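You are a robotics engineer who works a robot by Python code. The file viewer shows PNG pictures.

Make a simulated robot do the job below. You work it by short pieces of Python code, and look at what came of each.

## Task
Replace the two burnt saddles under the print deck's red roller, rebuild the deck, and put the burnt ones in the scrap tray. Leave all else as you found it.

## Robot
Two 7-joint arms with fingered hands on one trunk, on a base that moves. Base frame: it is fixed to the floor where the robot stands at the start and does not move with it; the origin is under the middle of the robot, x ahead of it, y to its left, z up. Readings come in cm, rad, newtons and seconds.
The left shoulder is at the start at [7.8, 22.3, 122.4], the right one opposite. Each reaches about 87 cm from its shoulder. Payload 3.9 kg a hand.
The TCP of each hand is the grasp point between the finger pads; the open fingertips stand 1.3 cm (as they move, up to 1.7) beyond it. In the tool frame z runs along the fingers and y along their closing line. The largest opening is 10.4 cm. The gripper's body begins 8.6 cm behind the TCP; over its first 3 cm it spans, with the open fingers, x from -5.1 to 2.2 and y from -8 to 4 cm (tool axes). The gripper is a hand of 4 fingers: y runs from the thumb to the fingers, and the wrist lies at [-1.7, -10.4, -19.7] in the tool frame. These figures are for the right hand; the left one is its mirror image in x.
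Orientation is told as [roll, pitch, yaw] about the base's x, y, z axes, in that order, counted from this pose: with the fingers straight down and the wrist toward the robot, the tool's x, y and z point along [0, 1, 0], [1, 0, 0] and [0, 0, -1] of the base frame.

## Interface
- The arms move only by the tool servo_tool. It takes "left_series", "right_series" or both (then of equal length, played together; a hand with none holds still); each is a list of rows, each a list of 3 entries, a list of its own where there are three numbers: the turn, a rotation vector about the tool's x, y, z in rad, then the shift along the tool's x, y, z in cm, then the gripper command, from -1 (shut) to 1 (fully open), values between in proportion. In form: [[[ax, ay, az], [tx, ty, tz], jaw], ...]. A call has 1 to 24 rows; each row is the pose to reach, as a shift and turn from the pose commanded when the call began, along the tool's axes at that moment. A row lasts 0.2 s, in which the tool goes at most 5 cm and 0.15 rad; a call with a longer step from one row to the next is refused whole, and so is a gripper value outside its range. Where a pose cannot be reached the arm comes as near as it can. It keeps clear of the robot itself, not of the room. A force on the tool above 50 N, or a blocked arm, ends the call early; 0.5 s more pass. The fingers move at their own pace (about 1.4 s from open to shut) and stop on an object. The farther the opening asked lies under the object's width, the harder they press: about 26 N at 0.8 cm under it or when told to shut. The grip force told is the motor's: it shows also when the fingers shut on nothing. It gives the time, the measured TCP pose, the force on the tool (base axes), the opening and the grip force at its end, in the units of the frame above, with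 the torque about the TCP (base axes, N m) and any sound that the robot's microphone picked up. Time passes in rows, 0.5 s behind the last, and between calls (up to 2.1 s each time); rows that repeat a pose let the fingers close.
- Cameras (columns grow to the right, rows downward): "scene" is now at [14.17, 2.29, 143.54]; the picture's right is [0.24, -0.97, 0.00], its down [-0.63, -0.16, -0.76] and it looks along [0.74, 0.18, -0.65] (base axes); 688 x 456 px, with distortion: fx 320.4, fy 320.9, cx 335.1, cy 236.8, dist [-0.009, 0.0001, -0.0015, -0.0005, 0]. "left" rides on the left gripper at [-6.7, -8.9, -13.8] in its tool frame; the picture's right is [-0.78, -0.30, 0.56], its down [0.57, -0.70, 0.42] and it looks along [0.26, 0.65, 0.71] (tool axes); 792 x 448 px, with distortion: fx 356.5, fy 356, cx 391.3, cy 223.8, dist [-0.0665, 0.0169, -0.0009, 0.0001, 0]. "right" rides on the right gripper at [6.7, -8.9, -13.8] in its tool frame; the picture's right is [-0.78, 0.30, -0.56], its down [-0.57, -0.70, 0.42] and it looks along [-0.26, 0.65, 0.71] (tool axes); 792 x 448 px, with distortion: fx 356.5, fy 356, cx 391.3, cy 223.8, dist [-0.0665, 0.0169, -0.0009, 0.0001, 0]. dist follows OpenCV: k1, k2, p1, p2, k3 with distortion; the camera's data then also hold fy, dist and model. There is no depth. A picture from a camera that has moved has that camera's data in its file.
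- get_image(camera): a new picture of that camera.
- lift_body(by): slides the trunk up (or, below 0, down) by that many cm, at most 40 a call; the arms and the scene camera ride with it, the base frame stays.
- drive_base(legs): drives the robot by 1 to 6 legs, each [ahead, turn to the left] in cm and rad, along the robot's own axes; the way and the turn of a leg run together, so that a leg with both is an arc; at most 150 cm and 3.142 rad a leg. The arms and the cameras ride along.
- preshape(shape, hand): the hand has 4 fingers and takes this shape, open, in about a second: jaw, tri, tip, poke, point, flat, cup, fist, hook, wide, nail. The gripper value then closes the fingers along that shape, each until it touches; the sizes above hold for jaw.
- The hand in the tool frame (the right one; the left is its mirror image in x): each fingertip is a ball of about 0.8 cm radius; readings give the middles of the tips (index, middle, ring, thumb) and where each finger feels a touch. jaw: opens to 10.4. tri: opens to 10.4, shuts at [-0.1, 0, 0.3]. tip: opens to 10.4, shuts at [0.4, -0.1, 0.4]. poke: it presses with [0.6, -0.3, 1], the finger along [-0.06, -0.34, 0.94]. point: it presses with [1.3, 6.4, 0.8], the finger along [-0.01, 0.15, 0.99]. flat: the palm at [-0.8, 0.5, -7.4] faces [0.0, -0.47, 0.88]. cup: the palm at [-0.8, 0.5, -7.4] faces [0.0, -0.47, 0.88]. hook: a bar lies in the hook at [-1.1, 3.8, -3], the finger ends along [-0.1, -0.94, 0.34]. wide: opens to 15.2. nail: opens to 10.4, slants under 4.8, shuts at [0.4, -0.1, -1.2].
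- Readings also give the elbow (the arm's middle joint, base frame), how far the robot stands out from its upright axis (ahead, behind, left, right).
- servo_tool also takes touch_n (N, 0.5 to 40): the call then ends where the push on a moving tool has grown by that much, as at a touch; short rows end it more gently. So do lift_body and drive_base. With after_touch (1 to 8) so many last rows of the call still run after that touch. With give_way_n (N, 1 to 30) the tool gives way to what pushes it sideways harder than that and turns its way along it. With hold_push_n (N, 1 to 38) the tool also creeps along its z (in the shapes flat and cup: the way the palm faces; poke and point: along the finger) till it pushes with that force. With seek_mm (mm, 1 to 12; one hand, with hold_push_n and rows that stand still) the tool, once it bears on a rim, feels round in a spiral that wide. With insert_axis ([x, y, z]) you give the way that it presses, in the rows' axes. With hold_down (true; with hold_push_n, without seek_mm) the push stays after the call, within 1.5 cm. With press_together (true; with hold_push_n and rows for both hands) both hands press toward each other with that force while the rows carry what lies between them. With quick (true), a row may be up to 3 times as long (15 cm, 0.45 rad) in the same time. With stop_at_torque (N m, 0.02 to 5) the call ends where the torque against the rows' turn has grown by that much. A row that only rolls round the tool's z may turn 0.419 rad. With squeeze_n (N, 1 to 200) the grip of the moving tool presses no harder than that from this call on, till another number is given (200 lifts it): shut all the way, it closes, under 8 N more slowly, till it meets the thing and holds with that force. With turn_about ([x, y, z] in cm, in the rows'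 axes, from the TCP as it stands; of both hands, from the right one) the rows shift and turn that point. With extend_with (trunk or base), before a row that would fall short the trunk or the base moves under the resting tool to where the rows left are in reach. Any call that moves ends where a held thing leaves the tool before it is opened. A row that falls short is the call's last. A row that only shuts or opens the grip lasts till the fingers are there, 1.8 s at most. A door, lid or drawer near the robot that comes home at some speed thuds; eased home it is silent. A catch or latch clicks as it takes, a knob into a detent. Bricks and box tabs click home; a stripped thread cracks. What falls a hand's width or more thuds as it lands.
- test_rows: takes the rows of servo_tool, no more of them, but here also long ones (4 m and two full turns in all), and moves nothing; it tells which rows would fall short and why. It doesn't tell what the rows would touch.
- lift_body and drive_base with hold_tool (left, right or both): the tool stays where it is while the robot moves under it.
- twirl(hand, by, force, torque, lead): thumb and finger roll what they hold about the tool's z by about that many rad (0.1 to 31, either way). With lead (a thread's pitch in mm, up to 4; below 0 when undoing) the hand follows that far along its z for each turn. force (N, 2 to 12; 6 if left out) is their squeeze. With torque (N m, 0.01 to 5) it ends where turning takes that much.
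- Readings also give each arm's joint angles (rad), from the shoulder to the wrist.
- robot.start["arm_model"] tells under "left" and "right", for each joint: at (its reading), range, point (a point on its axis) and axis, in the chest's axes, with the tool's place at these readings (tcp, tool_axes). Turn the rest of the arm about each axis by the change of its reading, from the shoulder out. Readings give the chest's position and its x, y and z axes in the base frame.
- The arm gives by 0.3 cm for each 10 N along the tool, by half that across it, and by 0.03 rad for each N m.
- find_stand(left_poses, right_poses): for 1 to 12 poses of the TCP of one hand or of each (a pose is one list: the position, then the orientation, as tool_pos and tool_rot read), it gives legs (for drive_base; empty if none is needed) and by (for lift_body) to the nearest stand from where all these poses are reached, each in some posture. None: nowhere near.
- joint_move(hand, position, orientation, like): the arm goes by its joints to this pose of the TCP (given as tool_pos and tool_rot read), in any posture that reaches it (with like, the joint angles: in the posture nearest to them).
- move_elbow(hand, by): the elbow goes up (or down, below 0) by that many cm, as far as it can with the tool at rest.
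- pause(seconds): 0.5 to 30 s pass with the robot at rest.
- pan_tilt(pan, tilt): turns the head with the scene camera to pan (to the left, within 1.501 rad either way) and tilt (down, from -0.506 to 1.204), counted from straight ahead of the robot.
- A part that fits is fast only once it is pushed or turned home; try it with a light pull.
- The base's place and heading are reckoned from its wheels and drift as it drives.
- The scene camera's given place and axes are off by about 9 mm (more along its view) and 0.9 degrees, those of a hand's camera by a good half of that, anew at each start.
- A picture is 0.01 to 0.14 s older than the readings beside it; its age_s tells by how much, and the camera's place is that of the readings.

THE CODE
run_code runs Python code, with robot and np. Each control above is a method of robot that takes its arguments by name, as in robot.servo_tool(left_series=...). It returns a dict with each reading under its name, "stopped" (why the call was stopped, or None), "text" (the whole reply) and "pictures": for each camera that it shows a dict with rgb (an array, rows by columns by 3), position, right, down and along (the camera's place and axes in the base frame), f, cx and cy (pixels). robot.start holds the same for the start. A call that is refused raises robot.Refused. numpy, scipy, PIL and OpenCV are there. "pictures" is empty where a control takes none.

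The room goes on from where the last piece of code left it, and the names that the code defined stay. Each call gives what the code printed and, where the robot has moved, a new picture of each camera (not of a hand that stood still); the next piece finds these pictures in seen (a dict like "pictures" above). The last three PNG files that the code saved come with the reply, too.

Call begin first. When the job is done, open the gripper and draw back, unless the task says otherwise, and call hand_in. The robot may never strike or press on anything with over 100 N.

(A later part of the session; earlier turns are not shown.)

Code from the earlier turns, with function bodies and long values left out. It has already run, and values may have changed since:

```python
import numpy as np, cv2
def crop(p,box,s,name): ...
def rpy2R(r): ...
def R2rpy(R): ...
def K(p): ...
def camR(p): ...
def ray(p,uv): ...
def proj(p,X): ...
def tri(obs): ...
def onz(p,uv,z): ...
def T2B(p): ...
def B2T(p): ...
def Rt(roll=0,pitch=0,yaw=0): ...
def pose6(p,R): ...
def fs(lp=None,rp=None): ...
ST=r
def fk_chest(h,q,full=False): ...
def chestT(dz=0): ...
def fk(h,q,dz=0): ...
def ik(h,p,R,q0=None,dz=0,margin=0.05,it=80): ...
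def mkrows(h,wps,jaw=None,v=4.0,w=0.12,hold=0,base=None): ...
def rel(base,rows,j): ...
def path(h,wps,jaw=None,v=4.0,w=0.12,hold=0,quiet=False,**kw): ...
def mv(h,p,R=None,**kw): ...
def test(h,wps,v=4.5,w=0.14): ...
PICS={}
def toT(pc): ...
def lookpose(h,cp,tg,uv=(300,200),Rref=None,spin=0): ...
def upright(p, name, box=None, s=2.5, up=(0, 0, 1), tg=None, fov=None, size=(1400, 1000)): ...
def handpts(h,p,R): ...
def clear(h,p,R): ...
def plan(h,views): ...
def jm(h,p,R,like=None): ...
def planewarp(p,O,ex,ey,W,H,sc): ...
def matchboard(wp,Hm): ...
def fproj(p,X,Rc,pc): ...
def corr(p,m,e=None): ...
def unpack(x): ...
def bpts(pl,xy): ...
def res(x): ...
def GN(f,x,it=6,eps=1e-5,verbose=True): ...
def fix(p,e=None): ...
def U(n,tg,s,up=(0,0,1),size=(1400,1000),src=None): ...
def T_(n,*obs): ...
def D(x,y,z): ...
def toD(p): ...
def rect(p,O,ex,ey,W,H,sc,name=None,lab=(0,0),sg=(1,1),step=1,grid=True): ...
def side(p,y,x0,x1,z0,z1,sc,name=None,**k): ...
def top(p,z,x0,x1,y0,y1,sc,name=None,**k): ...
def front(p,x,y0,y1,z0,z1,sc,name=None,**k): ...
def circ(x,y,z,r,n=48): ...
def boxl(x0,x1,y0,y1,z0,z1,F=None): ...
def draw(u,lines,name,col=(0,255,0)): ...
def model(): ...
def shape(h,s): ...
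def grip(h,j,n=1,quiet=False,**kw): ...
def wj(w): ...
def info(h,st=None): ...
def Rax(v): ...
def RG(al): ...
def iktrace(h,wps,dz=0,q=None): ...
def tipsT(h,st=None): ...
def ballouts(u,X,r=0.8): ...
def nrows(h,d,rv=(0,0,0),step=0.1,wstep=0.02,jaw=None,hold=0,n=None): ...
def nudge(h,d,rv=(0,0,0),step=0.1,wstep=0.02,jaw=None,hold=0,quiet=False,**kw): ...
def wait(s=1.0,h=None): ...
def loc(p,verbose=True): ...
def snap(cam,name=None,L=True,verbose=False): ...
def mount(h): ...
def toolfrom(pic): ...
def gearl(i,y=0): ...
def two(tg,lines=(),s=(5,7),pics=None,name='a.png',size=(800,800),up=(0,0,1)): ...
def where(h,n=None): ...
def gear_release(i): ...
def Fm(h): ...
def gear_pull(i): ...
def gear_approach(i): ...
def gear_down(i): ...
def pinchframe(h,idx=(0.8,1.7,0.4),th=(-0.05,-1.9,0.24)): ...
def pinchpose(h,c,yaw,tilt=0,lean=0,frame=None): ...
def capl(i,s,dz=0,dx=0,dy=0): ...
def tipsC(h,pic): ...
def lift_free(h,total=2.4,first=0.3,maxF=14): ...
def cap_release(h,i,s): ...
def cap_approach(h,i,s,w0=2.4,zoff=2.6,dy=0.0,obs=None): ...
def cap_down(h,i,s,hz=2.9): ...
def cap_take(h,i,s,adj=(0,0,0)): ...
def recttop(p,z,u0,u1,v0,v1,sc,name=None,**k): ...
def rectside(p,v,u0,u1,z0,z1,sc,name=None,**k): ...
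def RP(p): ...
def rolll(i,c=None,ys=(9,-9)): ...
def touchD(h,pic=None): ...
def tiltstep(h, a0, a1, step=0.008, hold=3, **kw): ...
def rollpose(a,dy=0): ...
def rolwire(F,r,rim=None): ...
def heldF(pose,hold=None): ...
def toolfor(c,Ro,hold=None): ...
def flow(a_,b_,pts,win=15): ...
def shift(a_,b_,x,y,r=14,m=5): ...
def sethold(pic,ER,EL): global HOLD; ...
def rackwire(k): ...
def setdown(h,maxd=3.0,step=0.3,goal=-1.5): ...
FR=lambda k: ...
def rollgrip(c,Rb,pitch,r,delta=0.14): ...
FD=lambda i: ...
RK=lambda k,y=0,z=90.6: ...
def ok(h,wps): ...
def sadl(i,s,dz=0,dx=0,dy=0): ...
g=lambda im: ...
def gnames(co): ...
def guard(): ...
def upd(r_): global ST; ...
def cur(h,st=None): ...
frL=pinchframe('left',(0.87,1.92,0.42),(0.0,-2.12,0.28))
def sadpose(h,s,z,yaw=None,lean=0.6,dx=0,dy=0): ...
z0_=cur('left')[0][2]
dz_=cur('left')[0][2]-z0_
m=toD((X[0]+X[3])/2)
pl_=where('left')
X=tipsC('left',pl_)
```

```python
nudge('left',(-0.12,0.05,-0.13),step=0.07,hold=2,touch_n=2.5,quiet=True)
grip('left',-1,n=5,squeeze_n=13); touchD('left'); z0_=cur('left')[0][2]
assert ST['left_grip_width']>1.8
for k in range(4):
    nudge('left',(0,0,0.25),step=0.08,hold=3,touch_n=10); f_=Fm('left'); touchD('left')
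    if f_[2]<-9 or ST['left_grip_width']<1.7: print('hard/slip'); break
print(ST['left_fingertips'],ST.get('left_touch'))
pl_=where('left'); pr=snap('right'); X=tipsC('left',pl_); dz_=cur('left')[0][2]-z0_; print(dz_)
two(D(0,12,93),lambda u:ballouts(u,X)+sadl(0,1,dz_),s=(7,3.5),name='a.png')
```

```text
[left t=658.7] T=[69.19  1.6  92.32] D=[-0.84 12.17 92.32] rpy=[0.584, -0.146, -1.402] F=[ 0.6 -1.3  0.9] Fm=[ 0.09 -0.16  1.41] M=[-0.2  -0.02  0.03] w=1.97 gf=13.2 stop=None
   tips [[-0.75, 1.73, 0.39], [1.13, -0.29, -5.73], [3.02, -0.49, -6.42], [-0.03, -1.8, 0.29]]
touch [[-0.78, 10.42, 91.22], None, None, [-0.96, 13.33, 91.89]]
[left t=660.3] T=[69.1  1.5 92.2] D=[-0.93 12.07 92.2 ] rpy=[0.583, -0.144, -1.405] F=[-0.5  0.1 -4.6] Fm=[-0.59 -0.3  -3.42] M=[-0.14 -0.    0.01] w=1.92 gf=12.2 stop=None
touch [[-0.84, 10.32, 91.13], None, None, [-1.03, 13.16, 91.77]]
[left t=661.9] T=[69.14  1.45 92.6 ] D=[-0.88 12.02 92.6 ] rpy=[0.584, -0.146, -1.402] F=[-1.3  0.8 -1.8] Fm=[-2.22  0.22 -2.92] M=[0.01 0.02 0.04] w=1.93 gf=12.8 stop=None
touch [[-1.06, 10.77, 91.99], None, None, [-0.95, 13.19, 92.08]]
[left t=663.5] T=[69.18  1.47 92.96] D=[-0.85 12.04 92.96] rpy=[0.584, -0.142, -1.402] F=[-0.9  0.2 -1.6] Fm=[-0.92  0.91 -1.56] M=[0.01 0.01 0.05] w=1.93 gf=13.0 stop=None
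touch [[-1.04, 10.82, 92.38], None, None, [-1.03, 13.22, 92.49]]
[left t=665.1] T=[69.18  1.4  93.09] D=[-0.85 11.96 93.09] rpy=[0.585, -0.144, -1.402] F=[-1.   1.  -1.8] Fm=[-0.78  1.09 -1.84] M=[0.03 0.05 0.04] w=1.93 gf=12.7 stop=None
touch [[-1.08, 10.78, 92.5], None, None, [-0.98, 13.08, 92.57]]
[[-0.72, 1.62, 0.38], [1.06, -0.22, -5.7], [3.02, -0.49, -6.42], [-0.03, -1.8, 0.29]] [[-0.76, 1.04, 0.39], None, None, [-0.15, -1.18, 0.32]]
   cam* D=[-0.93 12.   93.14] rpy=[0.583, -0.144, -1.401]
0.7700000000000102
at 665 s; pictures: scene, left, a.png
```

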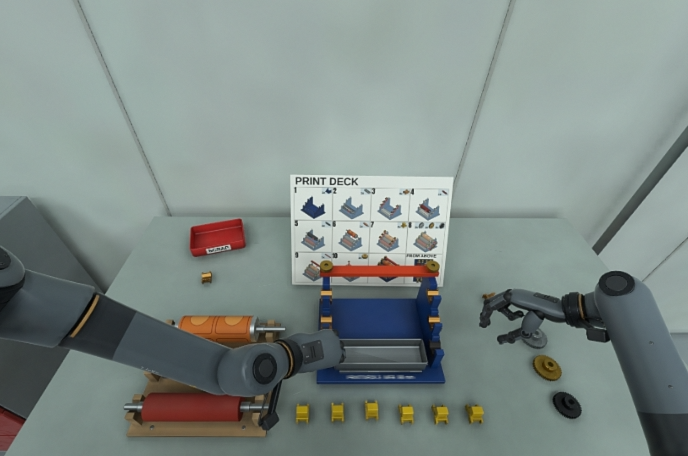

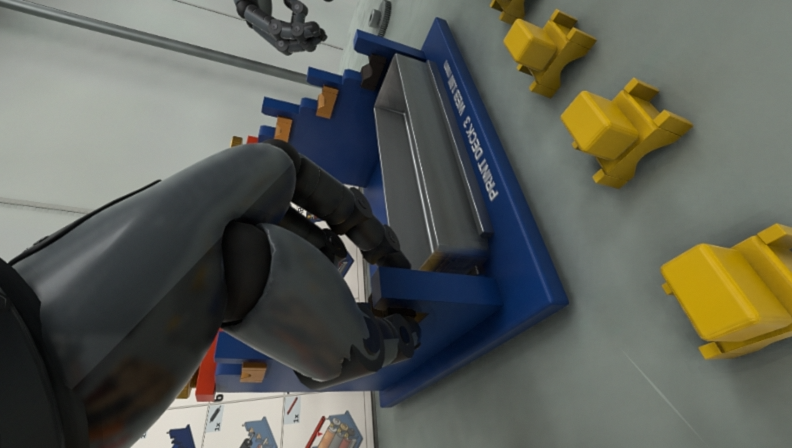

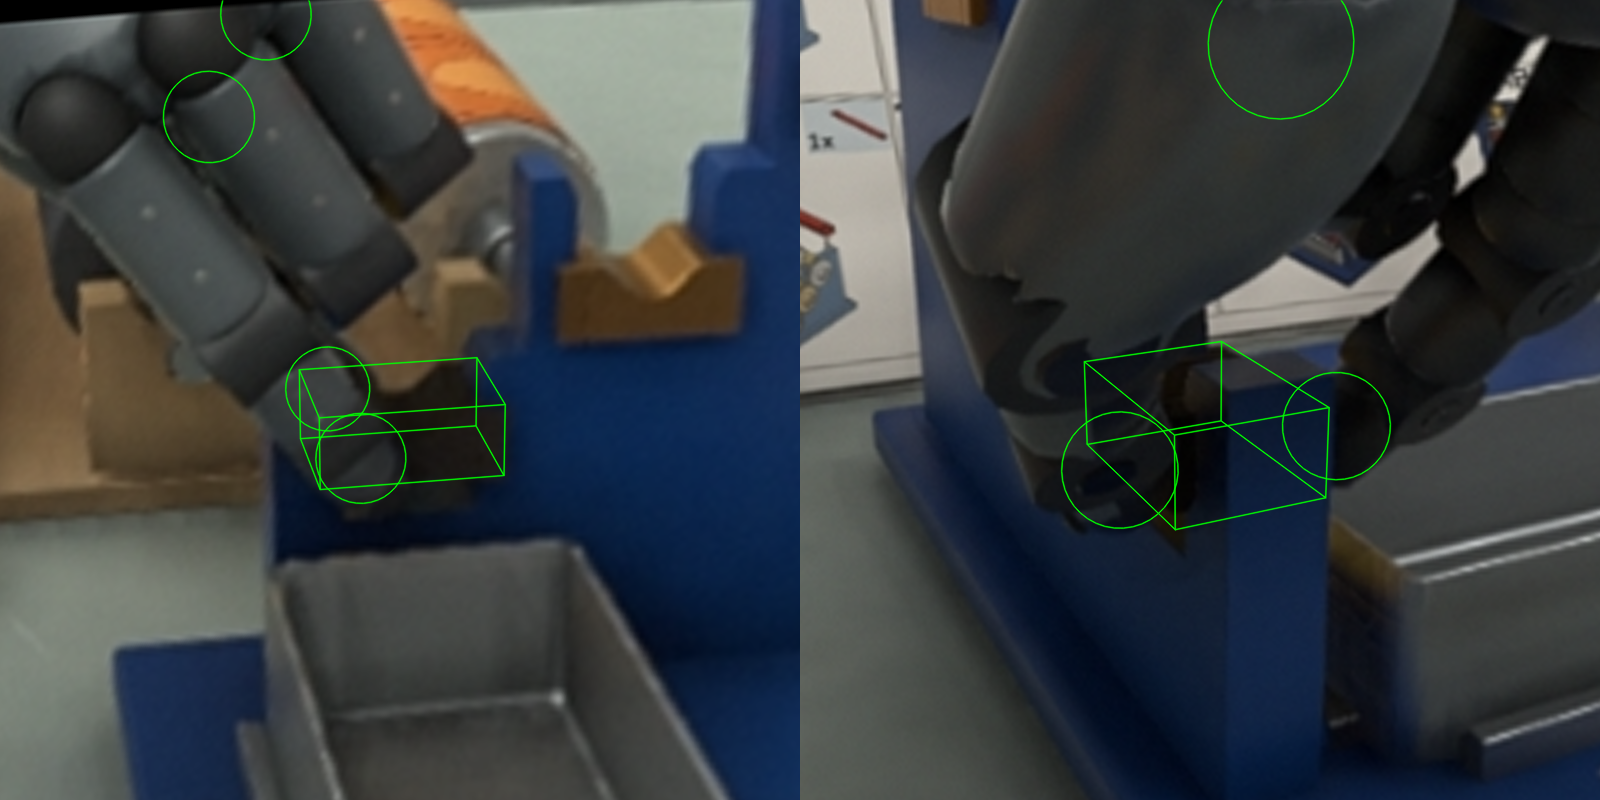

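```python
nudge('left',(-0.03,0.04,1.3),step=0.1,hold=3,touch_n=5)
if not ST['stopped']: nudge('left',(0,0,2.2),step=0.2,hold=4,touch_n=5)
print(ST['left_fingertips'],ST.get('left_touch'))
pl_=where('left'); pr=snap('right','r15'); X=tipsC('left',pl_); dz_=cur('left')[0][2]-z0_; print(dz_)
two(D(0,12,94),lambda u:ballouts(u,X)+sadl(0,1,dz_),s=(7,3.5),name='a.png')
side(pr,11.2,-4,6,89,98,90,'b.png');
```

```text
[left t=668.7] T=[69.16  1.39 94.55] D=[-0.87 11.96 94.55] rpy=[0.586, -0.143, -1.402] F=[-1.3 -0.3 -1.4] Fm=[-0.73  0.25 -0.93] M=[-0.    0.06  0.04] w=1.89 gf=13.3 stop=None
[left t=671.9] T=[69.25  1.54 96.68] D=[-0.77 12.11 96.68] rpy=[0.586, -0.143, -1.402] F=[-0.7 -0.9 -1.3] Fm=[-0.06  0.02 -0.76] M=[-0.02  0.02 -0.04] w=1.88 gf=13.2 stop=None
[[-0.72, 1.62, 0.38], [1.06, -0.22, -5.7], [3.02, -0.49, -6.42], [0.1, -1.64, 0.27]] [[-0.7, 1.11, 0.37], None, None, [-0.02, -1.22, 0.28]]
   cam* D=[-0.84 12.03 96.66] rpy=[0.585, -0.144, -1.402]
4.360000000000014
at 672 s; pictures: scene, left, a.png, b.png
```

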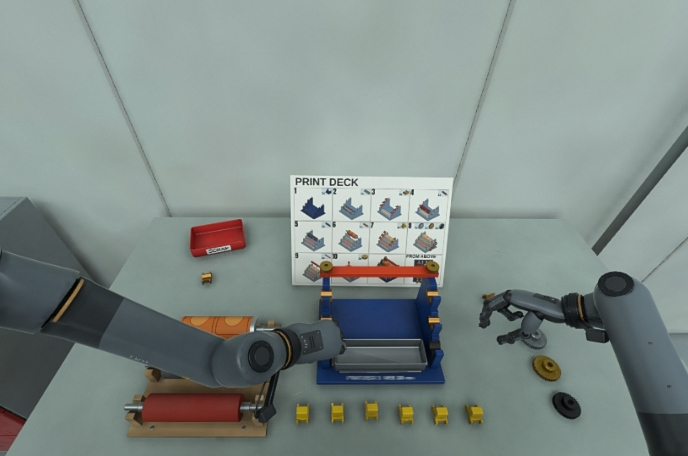

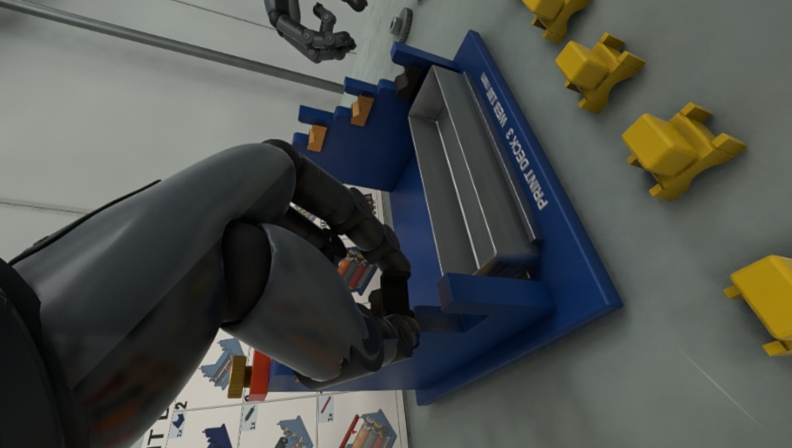

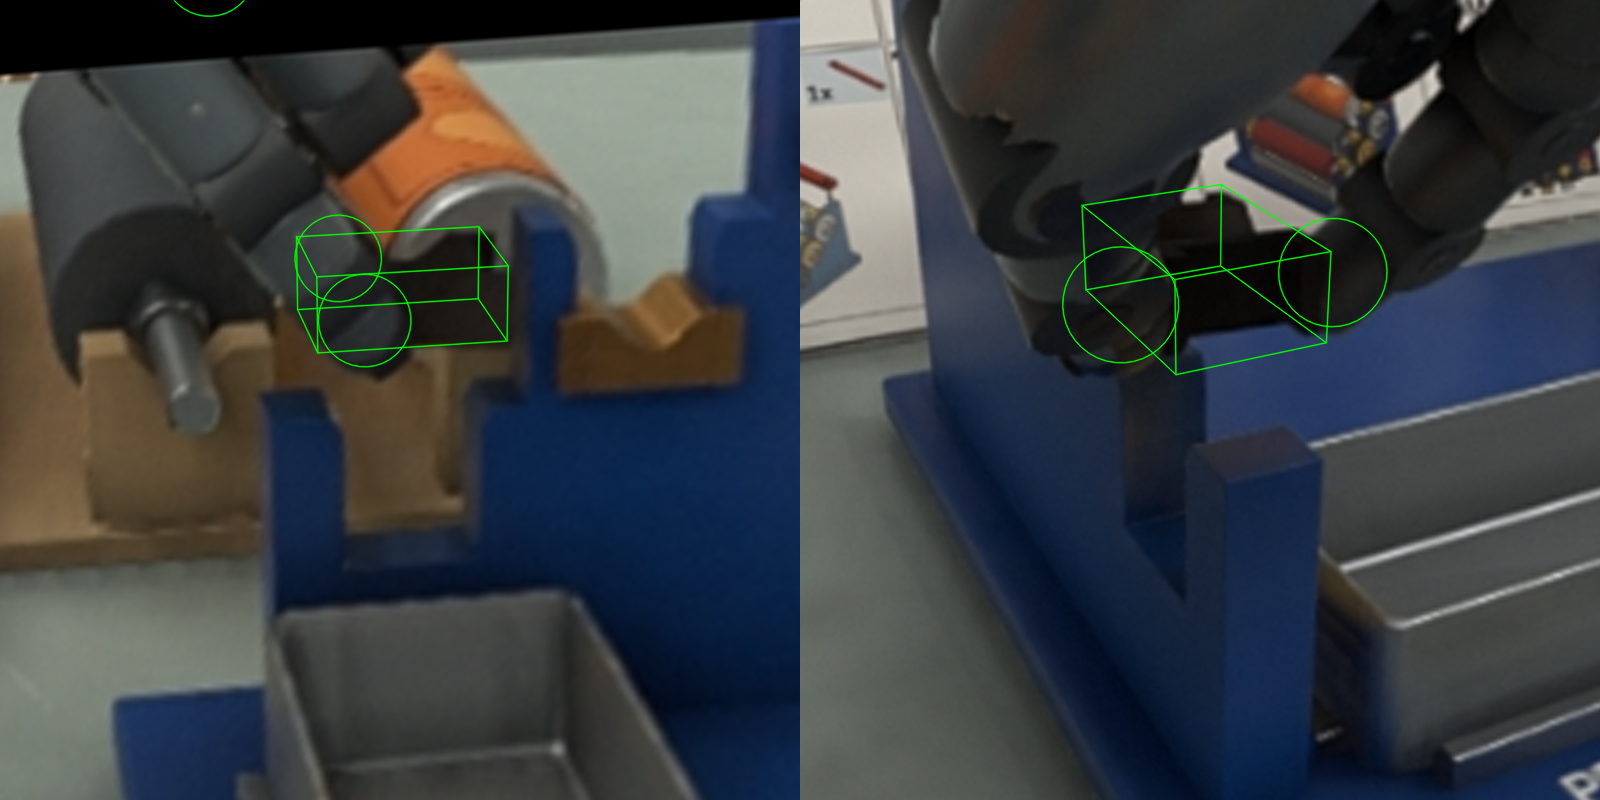

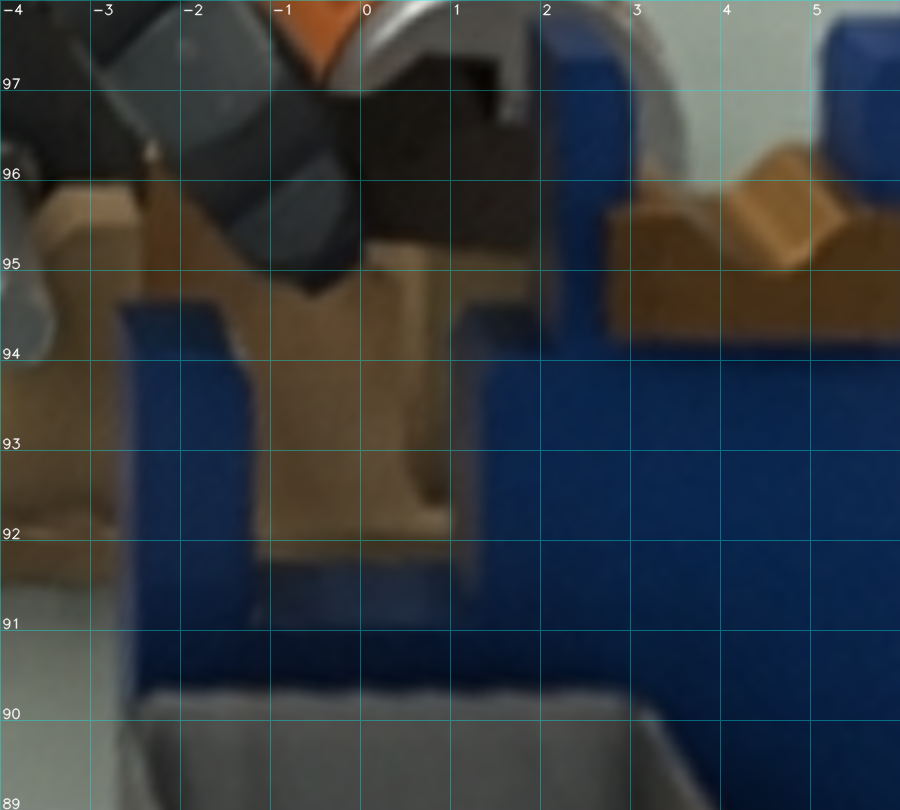

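```python
p0_,Rc_=cur('left')
BP={1:np.array([72,51.]),-1:np.array([64,51.])}
pb,Rb=pinchpose('left',np.r_[BP[1],87.1],-0.8,0,0.6,frL)
W=[(p0_+[-1.5,0,1],None),(p0_+[-2.5,0,6],None),(np.array([69,26,103]),pinchpose('left',(0,0,0),-1.1,0,0.6,frL)[1]),(pb+[0,0,13],Rb),(pb+[0,0,2],Rb)]
print(ok('left',W+[(pb,Rb)]))
test('left',W+[(pb,Rb)])
```

```text
True
every row is in reach
left fingertips at the last pose, as now bent (base frame): [[56.6, 67.9, 86.9], [53.5, 67.2, 92.7], [53.4, 68.6, 94.3], [53.8, 69.8, 87.0]]
at 672 s; pictures: scene
```

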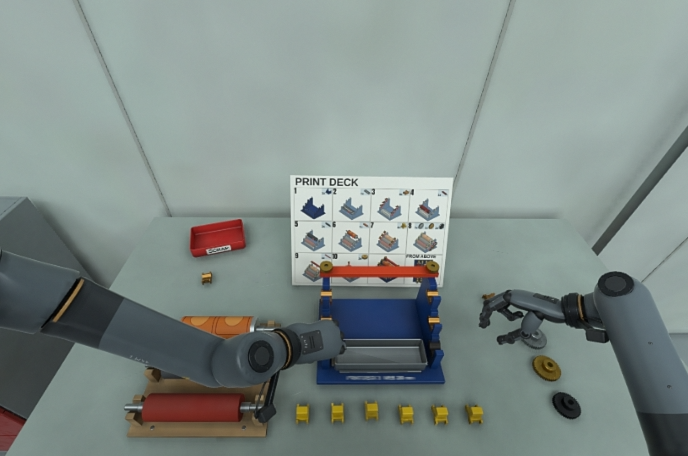

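```python
path('left',W[:3],v=2.0,w=0.06,hold=2)
print(ST['left_joint angles'],B2T(ST['left_elbow']))
assert ST['left_grip_width']>1.7 and not ST['stopped']
assert ok('left',W[3:])
path('left',W[3:4],v=2.0,w=0.06,hold=2)
print(ST['left_joint angles'],B2T(ST['left_elbow']))
assert ST['left_grip_width']>1.7 and not ST['stopped']
PICS['l14']=snap('left',L=False)
path('left',[(pb+[0,0,1.2],Rb)],v=1.0,hold=2,touch_n=4)
print(ST['left_joint angles'],B2T(ST['left_elbow']))
```

```text
[left t=675.8] T=[ 68.95  26.09 103.03] D=[ -0.87  36.66 103.03] rpy=[0.578, -0.153, -0.945] F=[-0.7 -0.5 -1.3] Fm=[ 0.19  0.32 -0.83] M=[-0.01  0.   -0.04] w=1.88 gf=13.1 stop=None
[1.145, 1.686, -2.037, 2.159, -0.93, -0.436, 1.689] [ 37.89  49.76 142.2 ]
[left t=678.9] T=[ 72.34  50.92 100.6 ] D=[  2.73  61.46 100.6 ] rpy=[0.587, -0.148, -0.64] F=[-0.7 -1.  -0.8] Fm=[-0.21  0.35 -1.11] M=[-0.02  0.04  0.01] w=1.83 gf=13.0 stop=None
[1.033, 1.778, -1.855, 1.616, -1.918, -0.265, 2.95] [ 35.33  50.35 143.34]
[left t=684.1] T=[71.71 51.29 88.85] D=[ 2.1  61.84 88.85] rpy=[0.587, -0.148, -0.638] F=[-0.1  0.2 -1.8] Fm=[ 0.1   0.29 -0.93] M=[-0.02 -0.    0.01] w=1.83 gf=13.0 stop=None
[0.785, 1.449, -1.845, 1.283, -1.714, -0.483, 2.794] [ 40.35  49.25 134.93]
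at 684 s; pictures: scene, left
```

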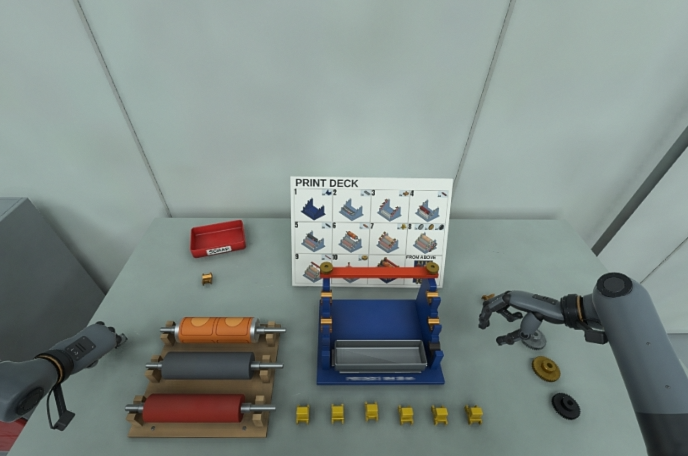

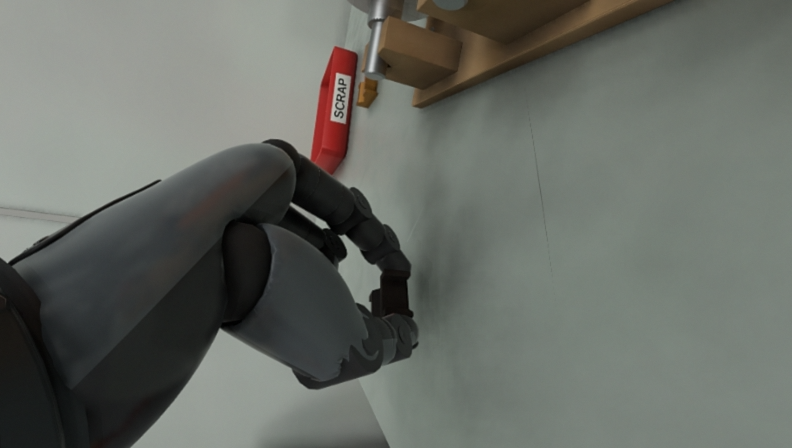

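```python
nudge('left',(0,0,-1.6),step=0.07,touch_n=2); wait(0.6,'left')
X=tipsT('left'); print(X[0],X[3]); p_,R_=cur('left'); print([None if t is None else (p_+R_@np.array(t)).round(2) for t in ST['left_touch']])
assert Fm('left')[2]>0
BREC={1:cur('left')}; PICS['b1_down']=snap('left',L=False)
grip('left',wj(3.6),n=2); nudge('left',(0,0,4),step=0.5,hold=2)
PICS['b1_lies']=snap('left',L=False)
two(np.r_[BP[1],87],(),s=(3.5,3.5),pics=(PICS['b1_down'],PICS['b1_lies']),name='a.png')
```

```text
>> stopped in row 23 (left hand): the force on the tool changed by as much as was asked; the commanded pose now lies on the row's line, as far along as the tool got
[left t=689.2] T=[71.88 51.3  87.5 ] D=[ 2.27 61.85 87.5 ] rpy=[0.587, -0.15, -0.638] F=[0.7 0.1 0.9] M=[-0.03 -0.   -0.01] w=1.83 gf=13.7 stop=stopped in row 23 (left hand): the force on the tool changed by as much as was asked; the commanded pose now lies on the row's line, as far along as the tool got
[left t=689.8] T=[71.89 51.3  87.5 ] D=[ 2.28 61.84 87.5 ] rpy=[0.587, -0.15, -0.638] F=[1.  0.  0.8] Fm=[ 0.18 -0.17  0.63] M=[-0.02 -0.01 -0.02] w=1.83 gf=13.3 stop=None
[73.03 49.97 87.03] [70.63 52.45 87.05]
[array([72.73, 50.21, 86.76]), None, None, array([71.07, 52.06, 87.06])]
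[left t=691.5] T=[71.95 51.2  87.67] D=[ 2.35 61.74 87.67] rpy=[0.589, -0.148, -0.64] F=[ 0.6 -1.4  3.5] Fm=[ 0.62 -0.28  1.88] M=[ 0.07  0.02 -0.01] w=3.69 gf=0.0 stop=None
   tips [[-0.88, 2.42, 0.46], [1.04, -0.34, -4.67], [3.04, -0.72, -5.43], [0.1, -2.84, 0.32]]
[left t=693.6] T=[71.79 51.26 91.53] D=[ 2.19 61.8  91.53] rpy=[0.587, -0.143, -0.648] F=[-0.2  0.3 -0.3] Fm=[-0.56 -0.02  0.18] M=[-0.01 -0.01  0.  ] w=3.45 gf=0.1 stop=None
at 694 s; pictures: scene, left, a.png
```

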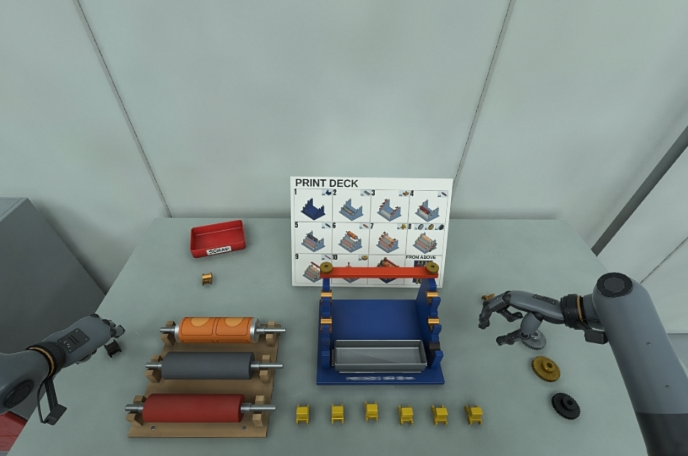

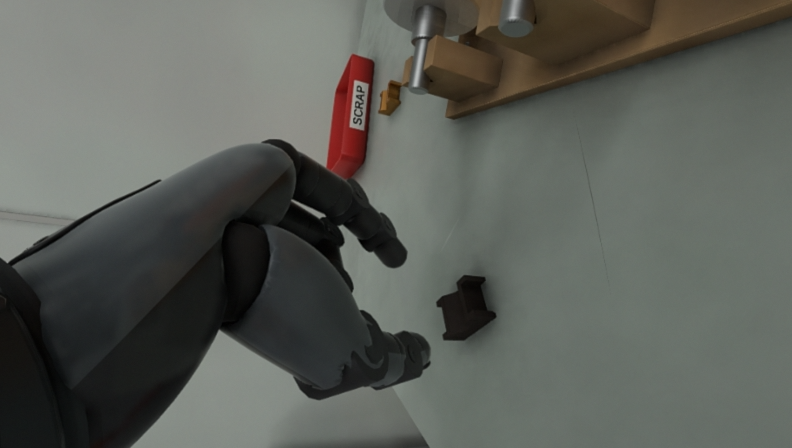

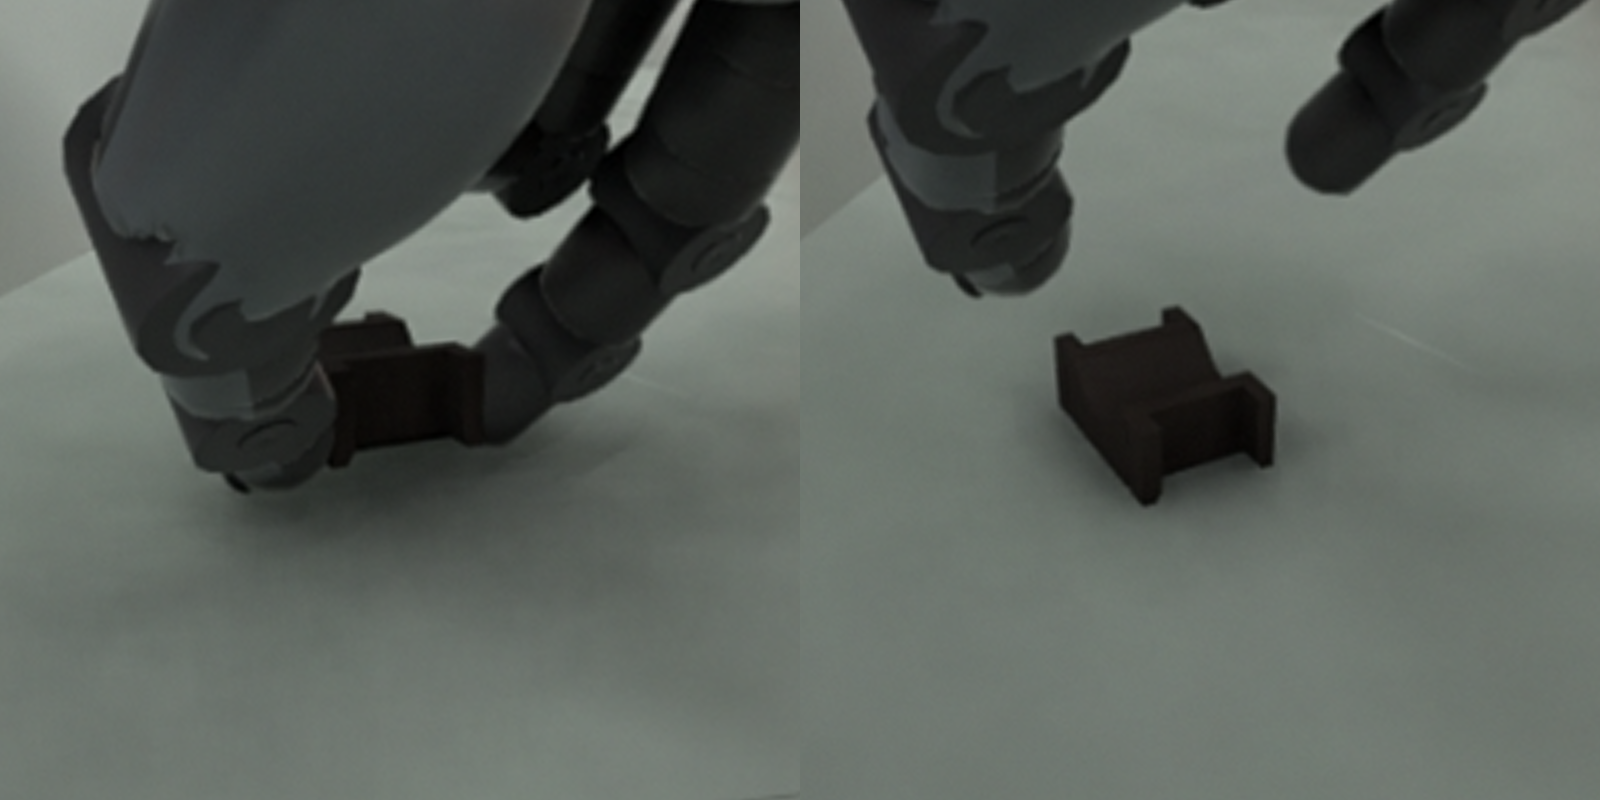

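```python
p0_,Rc_=cur('right'); W=[(p0_+[0,-7,3],None)]
assert ok('right',W); path('right',W,v=2,hold=1)
p0_,Rc_=cur('left')
pa,Ra=sadpose('left',-1,91.85,dx=-1.05)
Rm=pinchpose('left',(0,0,0),-1.1,0,0.6,frL)[1]
W=[(p0_+[0,0,10],None),(np.array([69,26,104]),Rm),(np.array([66.5,2,104]),Ra),(pa+[-2,0,11],Ra),(pa+[0,0,5],Ra)]
assert ok('left',W+[(pa,Ra)])
path('left',W[:2],v=2.5,w=0.07,hold=1); print(ST['left_joint angles'],B2T(ST['left_elbow']))
assert ok('left',W[2:]+[(pa,Ra)])
path('left',W[2:4],v=2.5,w=0.07,hold=1); print(ST['left_joint angles'],B2T(ST['left_elbow']))
path('left',W[4:],v=1.0,hold=2,touch_n=4,jaw=wj(3.3))
pl_=where('left'); pr=snap('right'); X=tipsC('left',pl_); print([toD(x) for x in X],pr.get('loc'))
two(D(0,-12,95),lambda u:ballouts(u,X)+sadl(0,-1),s=(5,3.5),name='a.png')
```

```text
[right t=694.9] T=[ 71.86 -41.21  99.98] D=[  1.47 -30.67  99.98] rpy=[0.465, -0.154, 0.599] F=[-1.   0.3  0. ] M=[-0.    0.02  0.02] w=2.57 gf=0.0 stop=None
[left t=698.3] T=[ 69.04  26.03 104.2 ] D=[ -0.78  36.6  104.2 ] rpy=[0.59, -0.144, -0.938] F=[-1.4  0.5  1.1] M=[ 0.02 -0.04 -0.01] w=3.45 gf=0.0 stop=None
[1.133, 1.709, -2.012, 2.199, -0.852, -0.447, 1.6] [ 36.95  49.95 142.81]
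[left t=702.9] T=[ 67.14 -22.54 103.6 ] D=[ -3.1  -11.96 103.6 ] rpy=[0.585, -0.154, -1.402] F=[-0.5  0.  -0.9] M=[ 0.01  0.03 -0.01] w=3.45 gf=0.0 stop=None
[1.485, 0.276, -1.934, 1.742, 0.04, -0.813, 1.187] [ 59.33  19.17 134.81]
[left t=706.1] T=[ 69.6  -22.71  97.25] D=[ -0.64 -12.14  97.25] rpy=[0.584, -0.147, -1.409] F=[ 0.1  0.5 -1. ] Fm=[-0.13  0.33  0.32] M=[-0.01  0.02 -0.02] w=3.41 gf=0.1 stop=None
   cam* D=[ -0.7  -12.18  97.22] rpy=[0.584, -0.149, -1.409]
[array([ -0.89, -14.6 ,  96.7 ]), array([ -2.62, -11.47, 101.58]), array([ -1.4 , -10.64, 103.25]), array([-0.96, -9.76, 96.74])] True
at 706 s; pictures: scene, right, left, a.png
```

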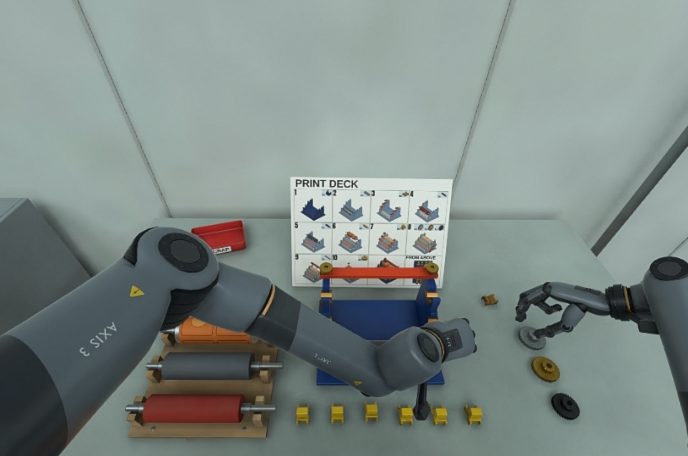

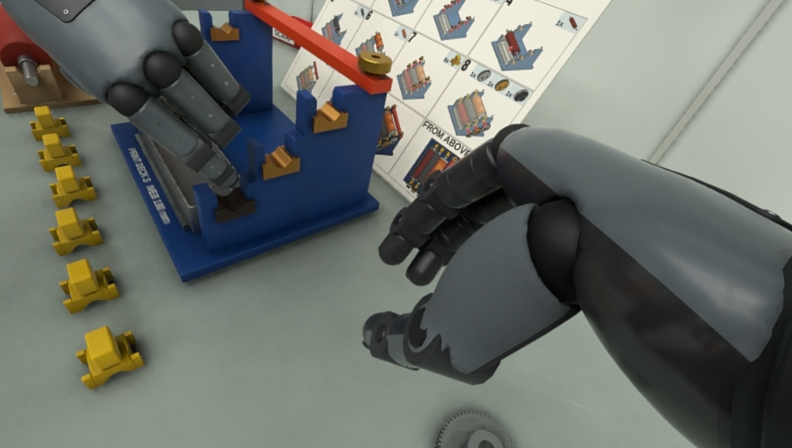

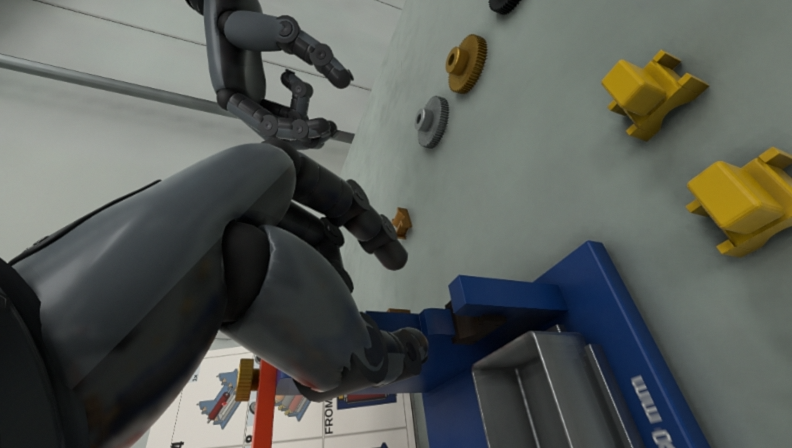

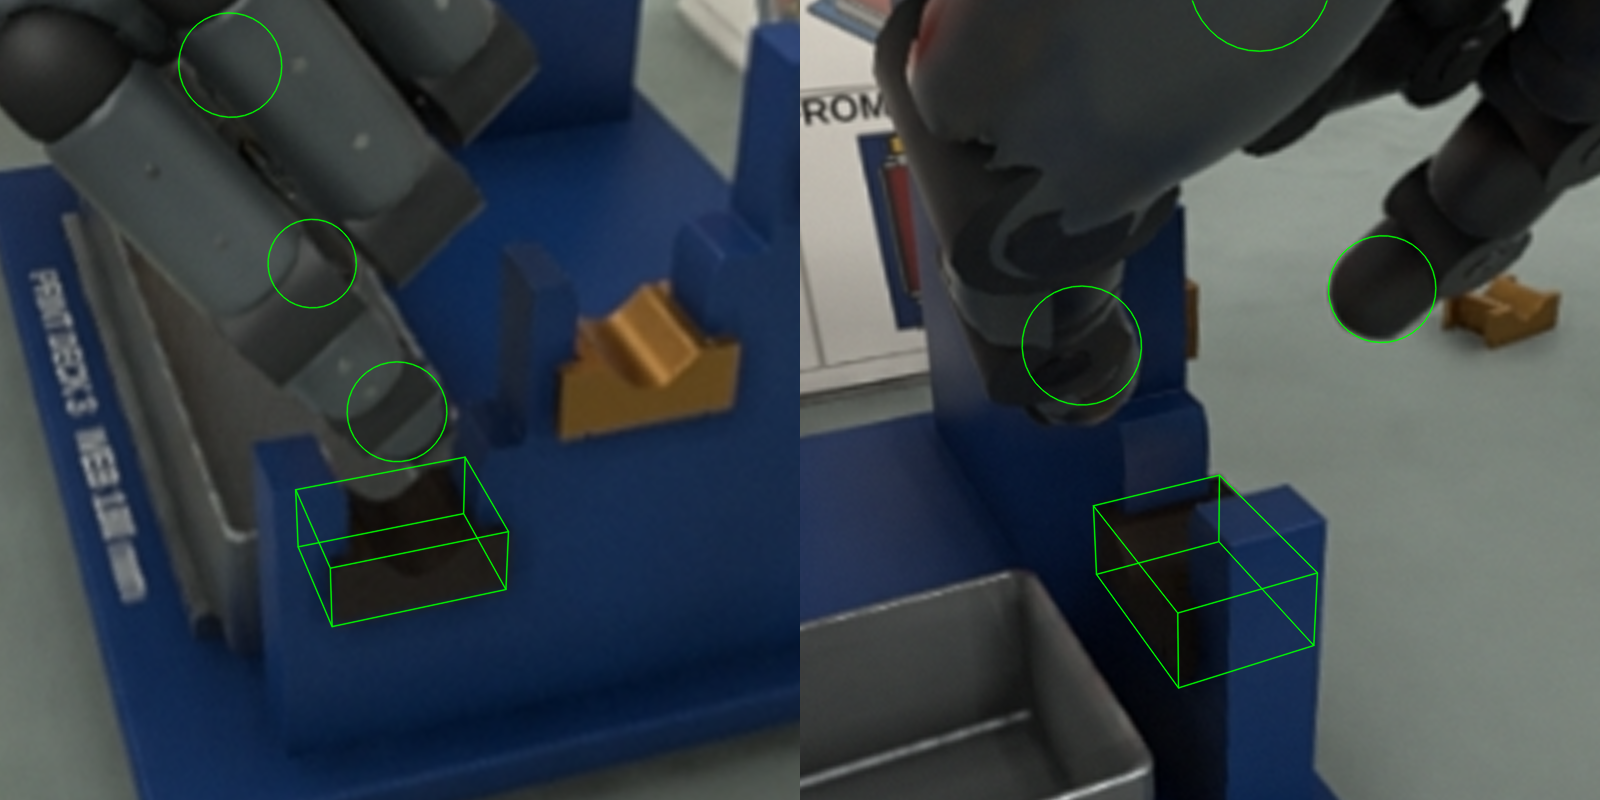

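```python
def tipmid(h):
    pic=snap(h); X_=tipsC(h,pic); Xr=tipsT(h); w_=0.7 if pic.get('loc') else 0.3
    return toD(w_*(X_[0]+X_[3])/2+(1-w_)*(Xr[0]+Xr[3])/2)
m=tipmid('left'); tg_=np.array([-1.2,-12,92.05])
nudge('left',(tg_[0]-m[0],tg_[1]-m[1],-3.0),step=0.3,touch_n=3,hold=2); assert not ST['stopped']
m=tipmid('left'); print(m)
nudge('left',tg_-m,step=0.12,touch_n=2.5,hold=3); assert not ST['stopped']
m=tipmid('left'); print(m)
if np.linalg.norm(tg_-m)>0.12: nudge('left',(tg_-m)*0.8,step=0.07,touch_n=2.5,hold=3); print(tipmid('left'))
grip('left',-1,n=5,squeeze_n=13); touchD('left'); z0_=cur('left')[0][2]
assert ST['left_grip_width']>1.8
for k in range(3):
    nudge('left',(0,0,0.3),step=0.08,hold=3,touch_n=10); f_=Fm('left'); touchD('left')
    if f_[2]<-9 or ST['left_grip_width']<1.7: print('hard/slip'); break
pl_=where('left'); pr=snap('right'); X=tipsC('left',pl_); dz_=cur('left')[0][2]-z0_; print(dz_)
two(D(0,-12,93),lambda u:ballouts(u,X)+sadl(0,-1,dz_),s=(6,3.5),name='a.png')
```

```text
[left t=708.9] T=[ 69.34 -22.52  94.27] D=[ -0.89 -11.95  94.27] rpy=[0.582, -0.148, -1.409] F=[-0.5 -0.1  0.2] Fm=[ 0.27 -0.11 -0.36] M=[0.   0.   0.01] w=3.41 gf=0.1 stop=None
[ -1.23 -11.98  93.73]
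[left t=712.7] T=[ 69.27 -22.43  92.63] D=[ -0.96 -11.86  92.63] rpy=[0.582, -0.148, -1.408] F=[ 0.5 -1.1  0.9] Fm=[ 0.12  0.13 -0.71] M=[-0.01  0.04  0.04] w=3.41 gf=0.1 stop=None
[ -1.22 -11.91  92.07]
[left t=714.7] T=[ 69.12 -22.52  92.56] D=[ -1.11 -11.95  92.56] rpy=[0.584, -0.148, -1.408] F=[-0.1 -0.9  0.3] Fm=[-0.23 -0.36  0.26] M=[ 0.06 -0.01  0.08] w=1.65 gf=12.7 stop=None
   tips [[-0.78, 1.53, 0.43], [1.18, -0.3, -5.56], [3.08, -0.67, -6.31], [-0.05, -1.93, 0.27]]
touch [[-1.33, -13.13, 91.93], None, None, [-1.1, -10.19, 91.25]]
Traceback (most recent call last):
  File "code115", line 11, in <module>
    assert ST['left_grip_width']>1.8
           ^^^^^^^^^^^^^^^^^^^^^^^^^
AssertionError
at 715 s; pictures: scene, left
```

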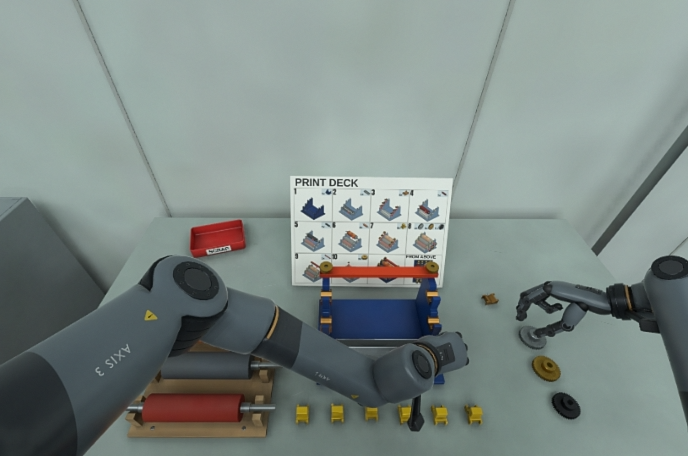

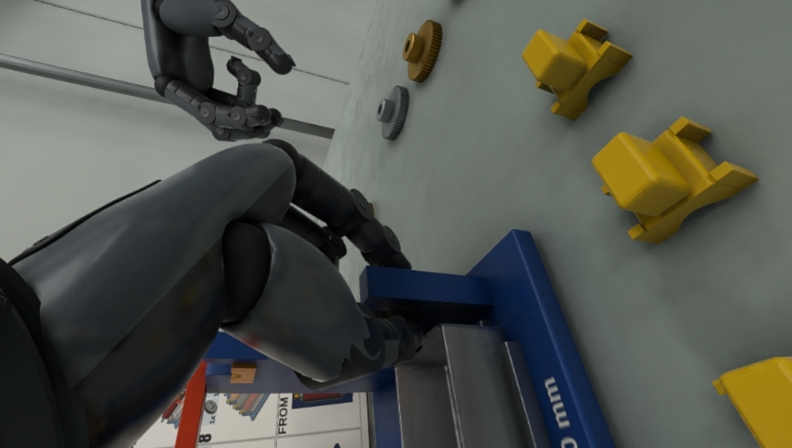

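```python
pl_=where('left'); X=tipsC('left',pl_); print([toD(x) for x in X]); pa_=pl_
grip('left',wj(3.2),n=2); touchD('left')
pl_=where('left'); X2=tipsC('left',pl_); print([toD(x) for x in X2]); pr=snap('right')
pan=boxl(-2.8,2.8,-10,10,90.7,90.7)
two(D(-1,-11.5,92),lambda u:ballouts(u,X)+sadl(0,-1)+pan,s=(4.5,4.5),pics=(pa_,pl_),name='a.png')
```

```text
cam* D=[ -1.01 -11.98  92.54] rpy=[0.583, -0.148, -1.407]
[array([ -1.17, -13.65,  91.99]), array([ -3.23, -11.24,  97.73]), array([ -2.17, -10.45,  99.33]), array([ -1.2 , -10.11,  92.01])]
[left t=716.5] T=[ 69.14 -22.47  92.58] D=[ -1.09 -11.9   92.58] rpy=[0.583, -0.148, -1.41] F=[ 0.1  0.8 -0.6] Fm=[-0.09 -0.19 -0.12] M=[-0.02  0.01  0.  ] w=2.88 gf=0.1 stop=None
   tips [[-0.99, 2.27, 0.57], [1.08, -0.37, -4.59], [2.98, -0.64, -5.46], [0.0, -2.54, 0.3]]
touch []
   cam* D=[ -1.02 -11.94  92.56] rpy=[0.583, -0.148, -1.409]
[array([ -1.15, -14.38,  91.89]), array([ -2.78, -11.18,  96.89]), array([ -1.77, -10.49,  98.6 ]), array([-1.23, -9.47, 91.94])]
at 717 s; pictures: scene, left, a.png
```

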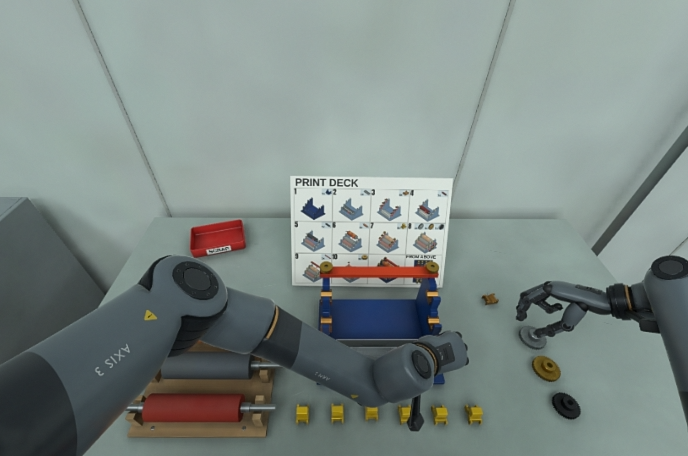

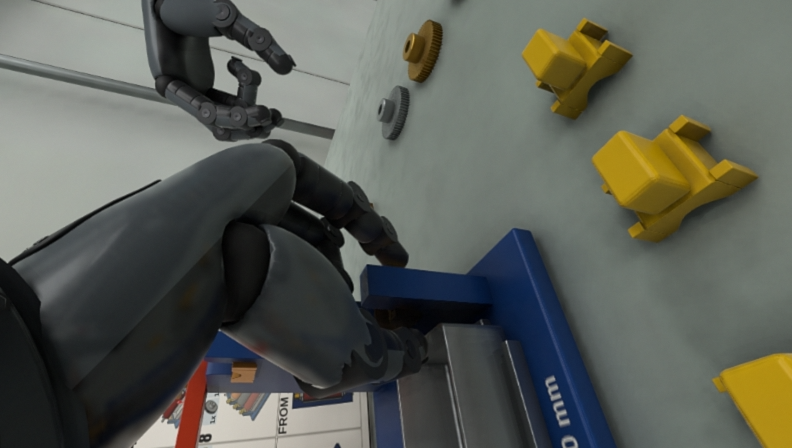

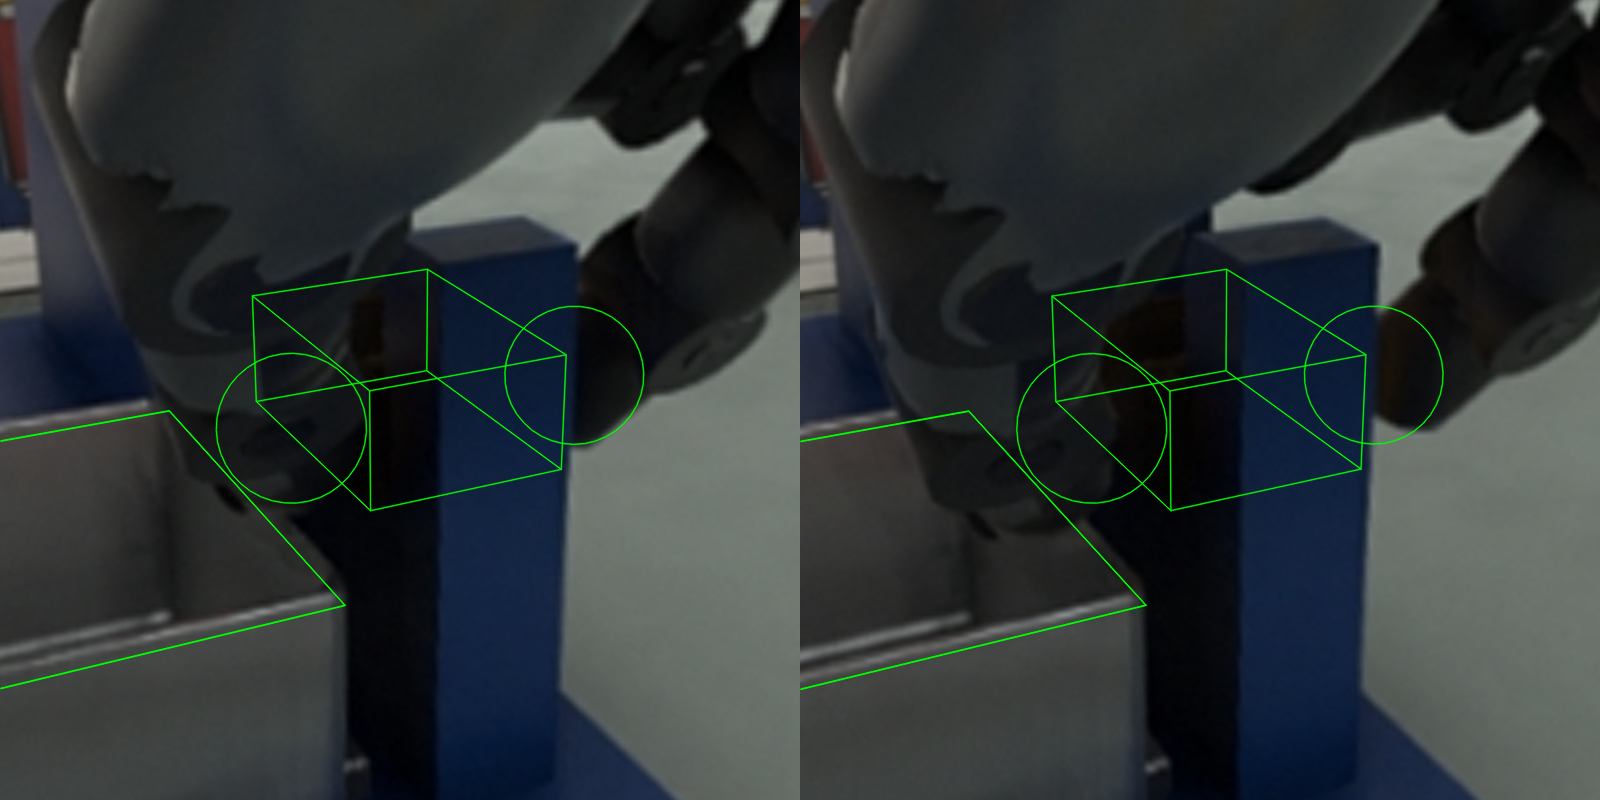

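```python
nudge('left',(0.0,-0.1,0.12),rv=(0.06,0,0),step=0.07,hold=3,touch_n=3)
pl_=where('left'); X=tipsC('left',pl_); print([toD(x) for x in X])
grip('left',-1,n=5,squeeze_n=13); touchD('left'); z0_=cur('left')[0][2]
pl_=where('left'); X=tipsC('left',pl_); print([toD(x) for x in X])
```

```text
[left t=717.9] T=[ 69.33 -22.41  92.62] D=[ -0.9  -11.84  92.62] rpy=[0.593, -0.09, -1.41] F=[-0.4  0.9 -0.6] Fm=[ 0.03  0.07 -0.35] M=[-0.01  0.   -0.02] w=2.88 gf=0.1 stop=None
   cam* D=[ -0.96 -11.97  92.69] rpy=[0.592, -0.089, -1.41]
[array([ -1.1 , -14.37,  91.87]), array([ -2.72, -11.47,  97.05]), array([ -1.71, -10.88,  98.8 ]), array([-1.18, -9.46, 92.21])]
[left t=719.9] T=[ 69.32 -22.46  92.6 ] D=[ -0.91 -11.9   92.6 ] rpy=[0.593, -0.09, -1.41] F=[-0.5 -1.3  0.7] Fm=[-0.06 -0.97  0.13] M=[-0.03  0.01 -0.01] w=1.65 gf=13.2 stop=None
   tips [[-0.85, 1.58, 0.54], [1.13, -0.28, -5.66], [2.99, -0.6, -6.37], [0.11, -1.83, 0.34]]
touch [[-1.05, -13.12, 91.86], None, None, [-0.99, -10.71, 92.14]]
   cam* D=[ -0.98 -12.01  92.66] rpy=[0.592, -0.09, -1.409]
[array([ -1.12, -13.71,  91.88]), array([ -3.29, -11.61,  97.94]), array([ -2.22, -10.97,  99.53]), array([ -0.97, -10.19,  92.28])]
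at 720 s; pictures: scene, left
```

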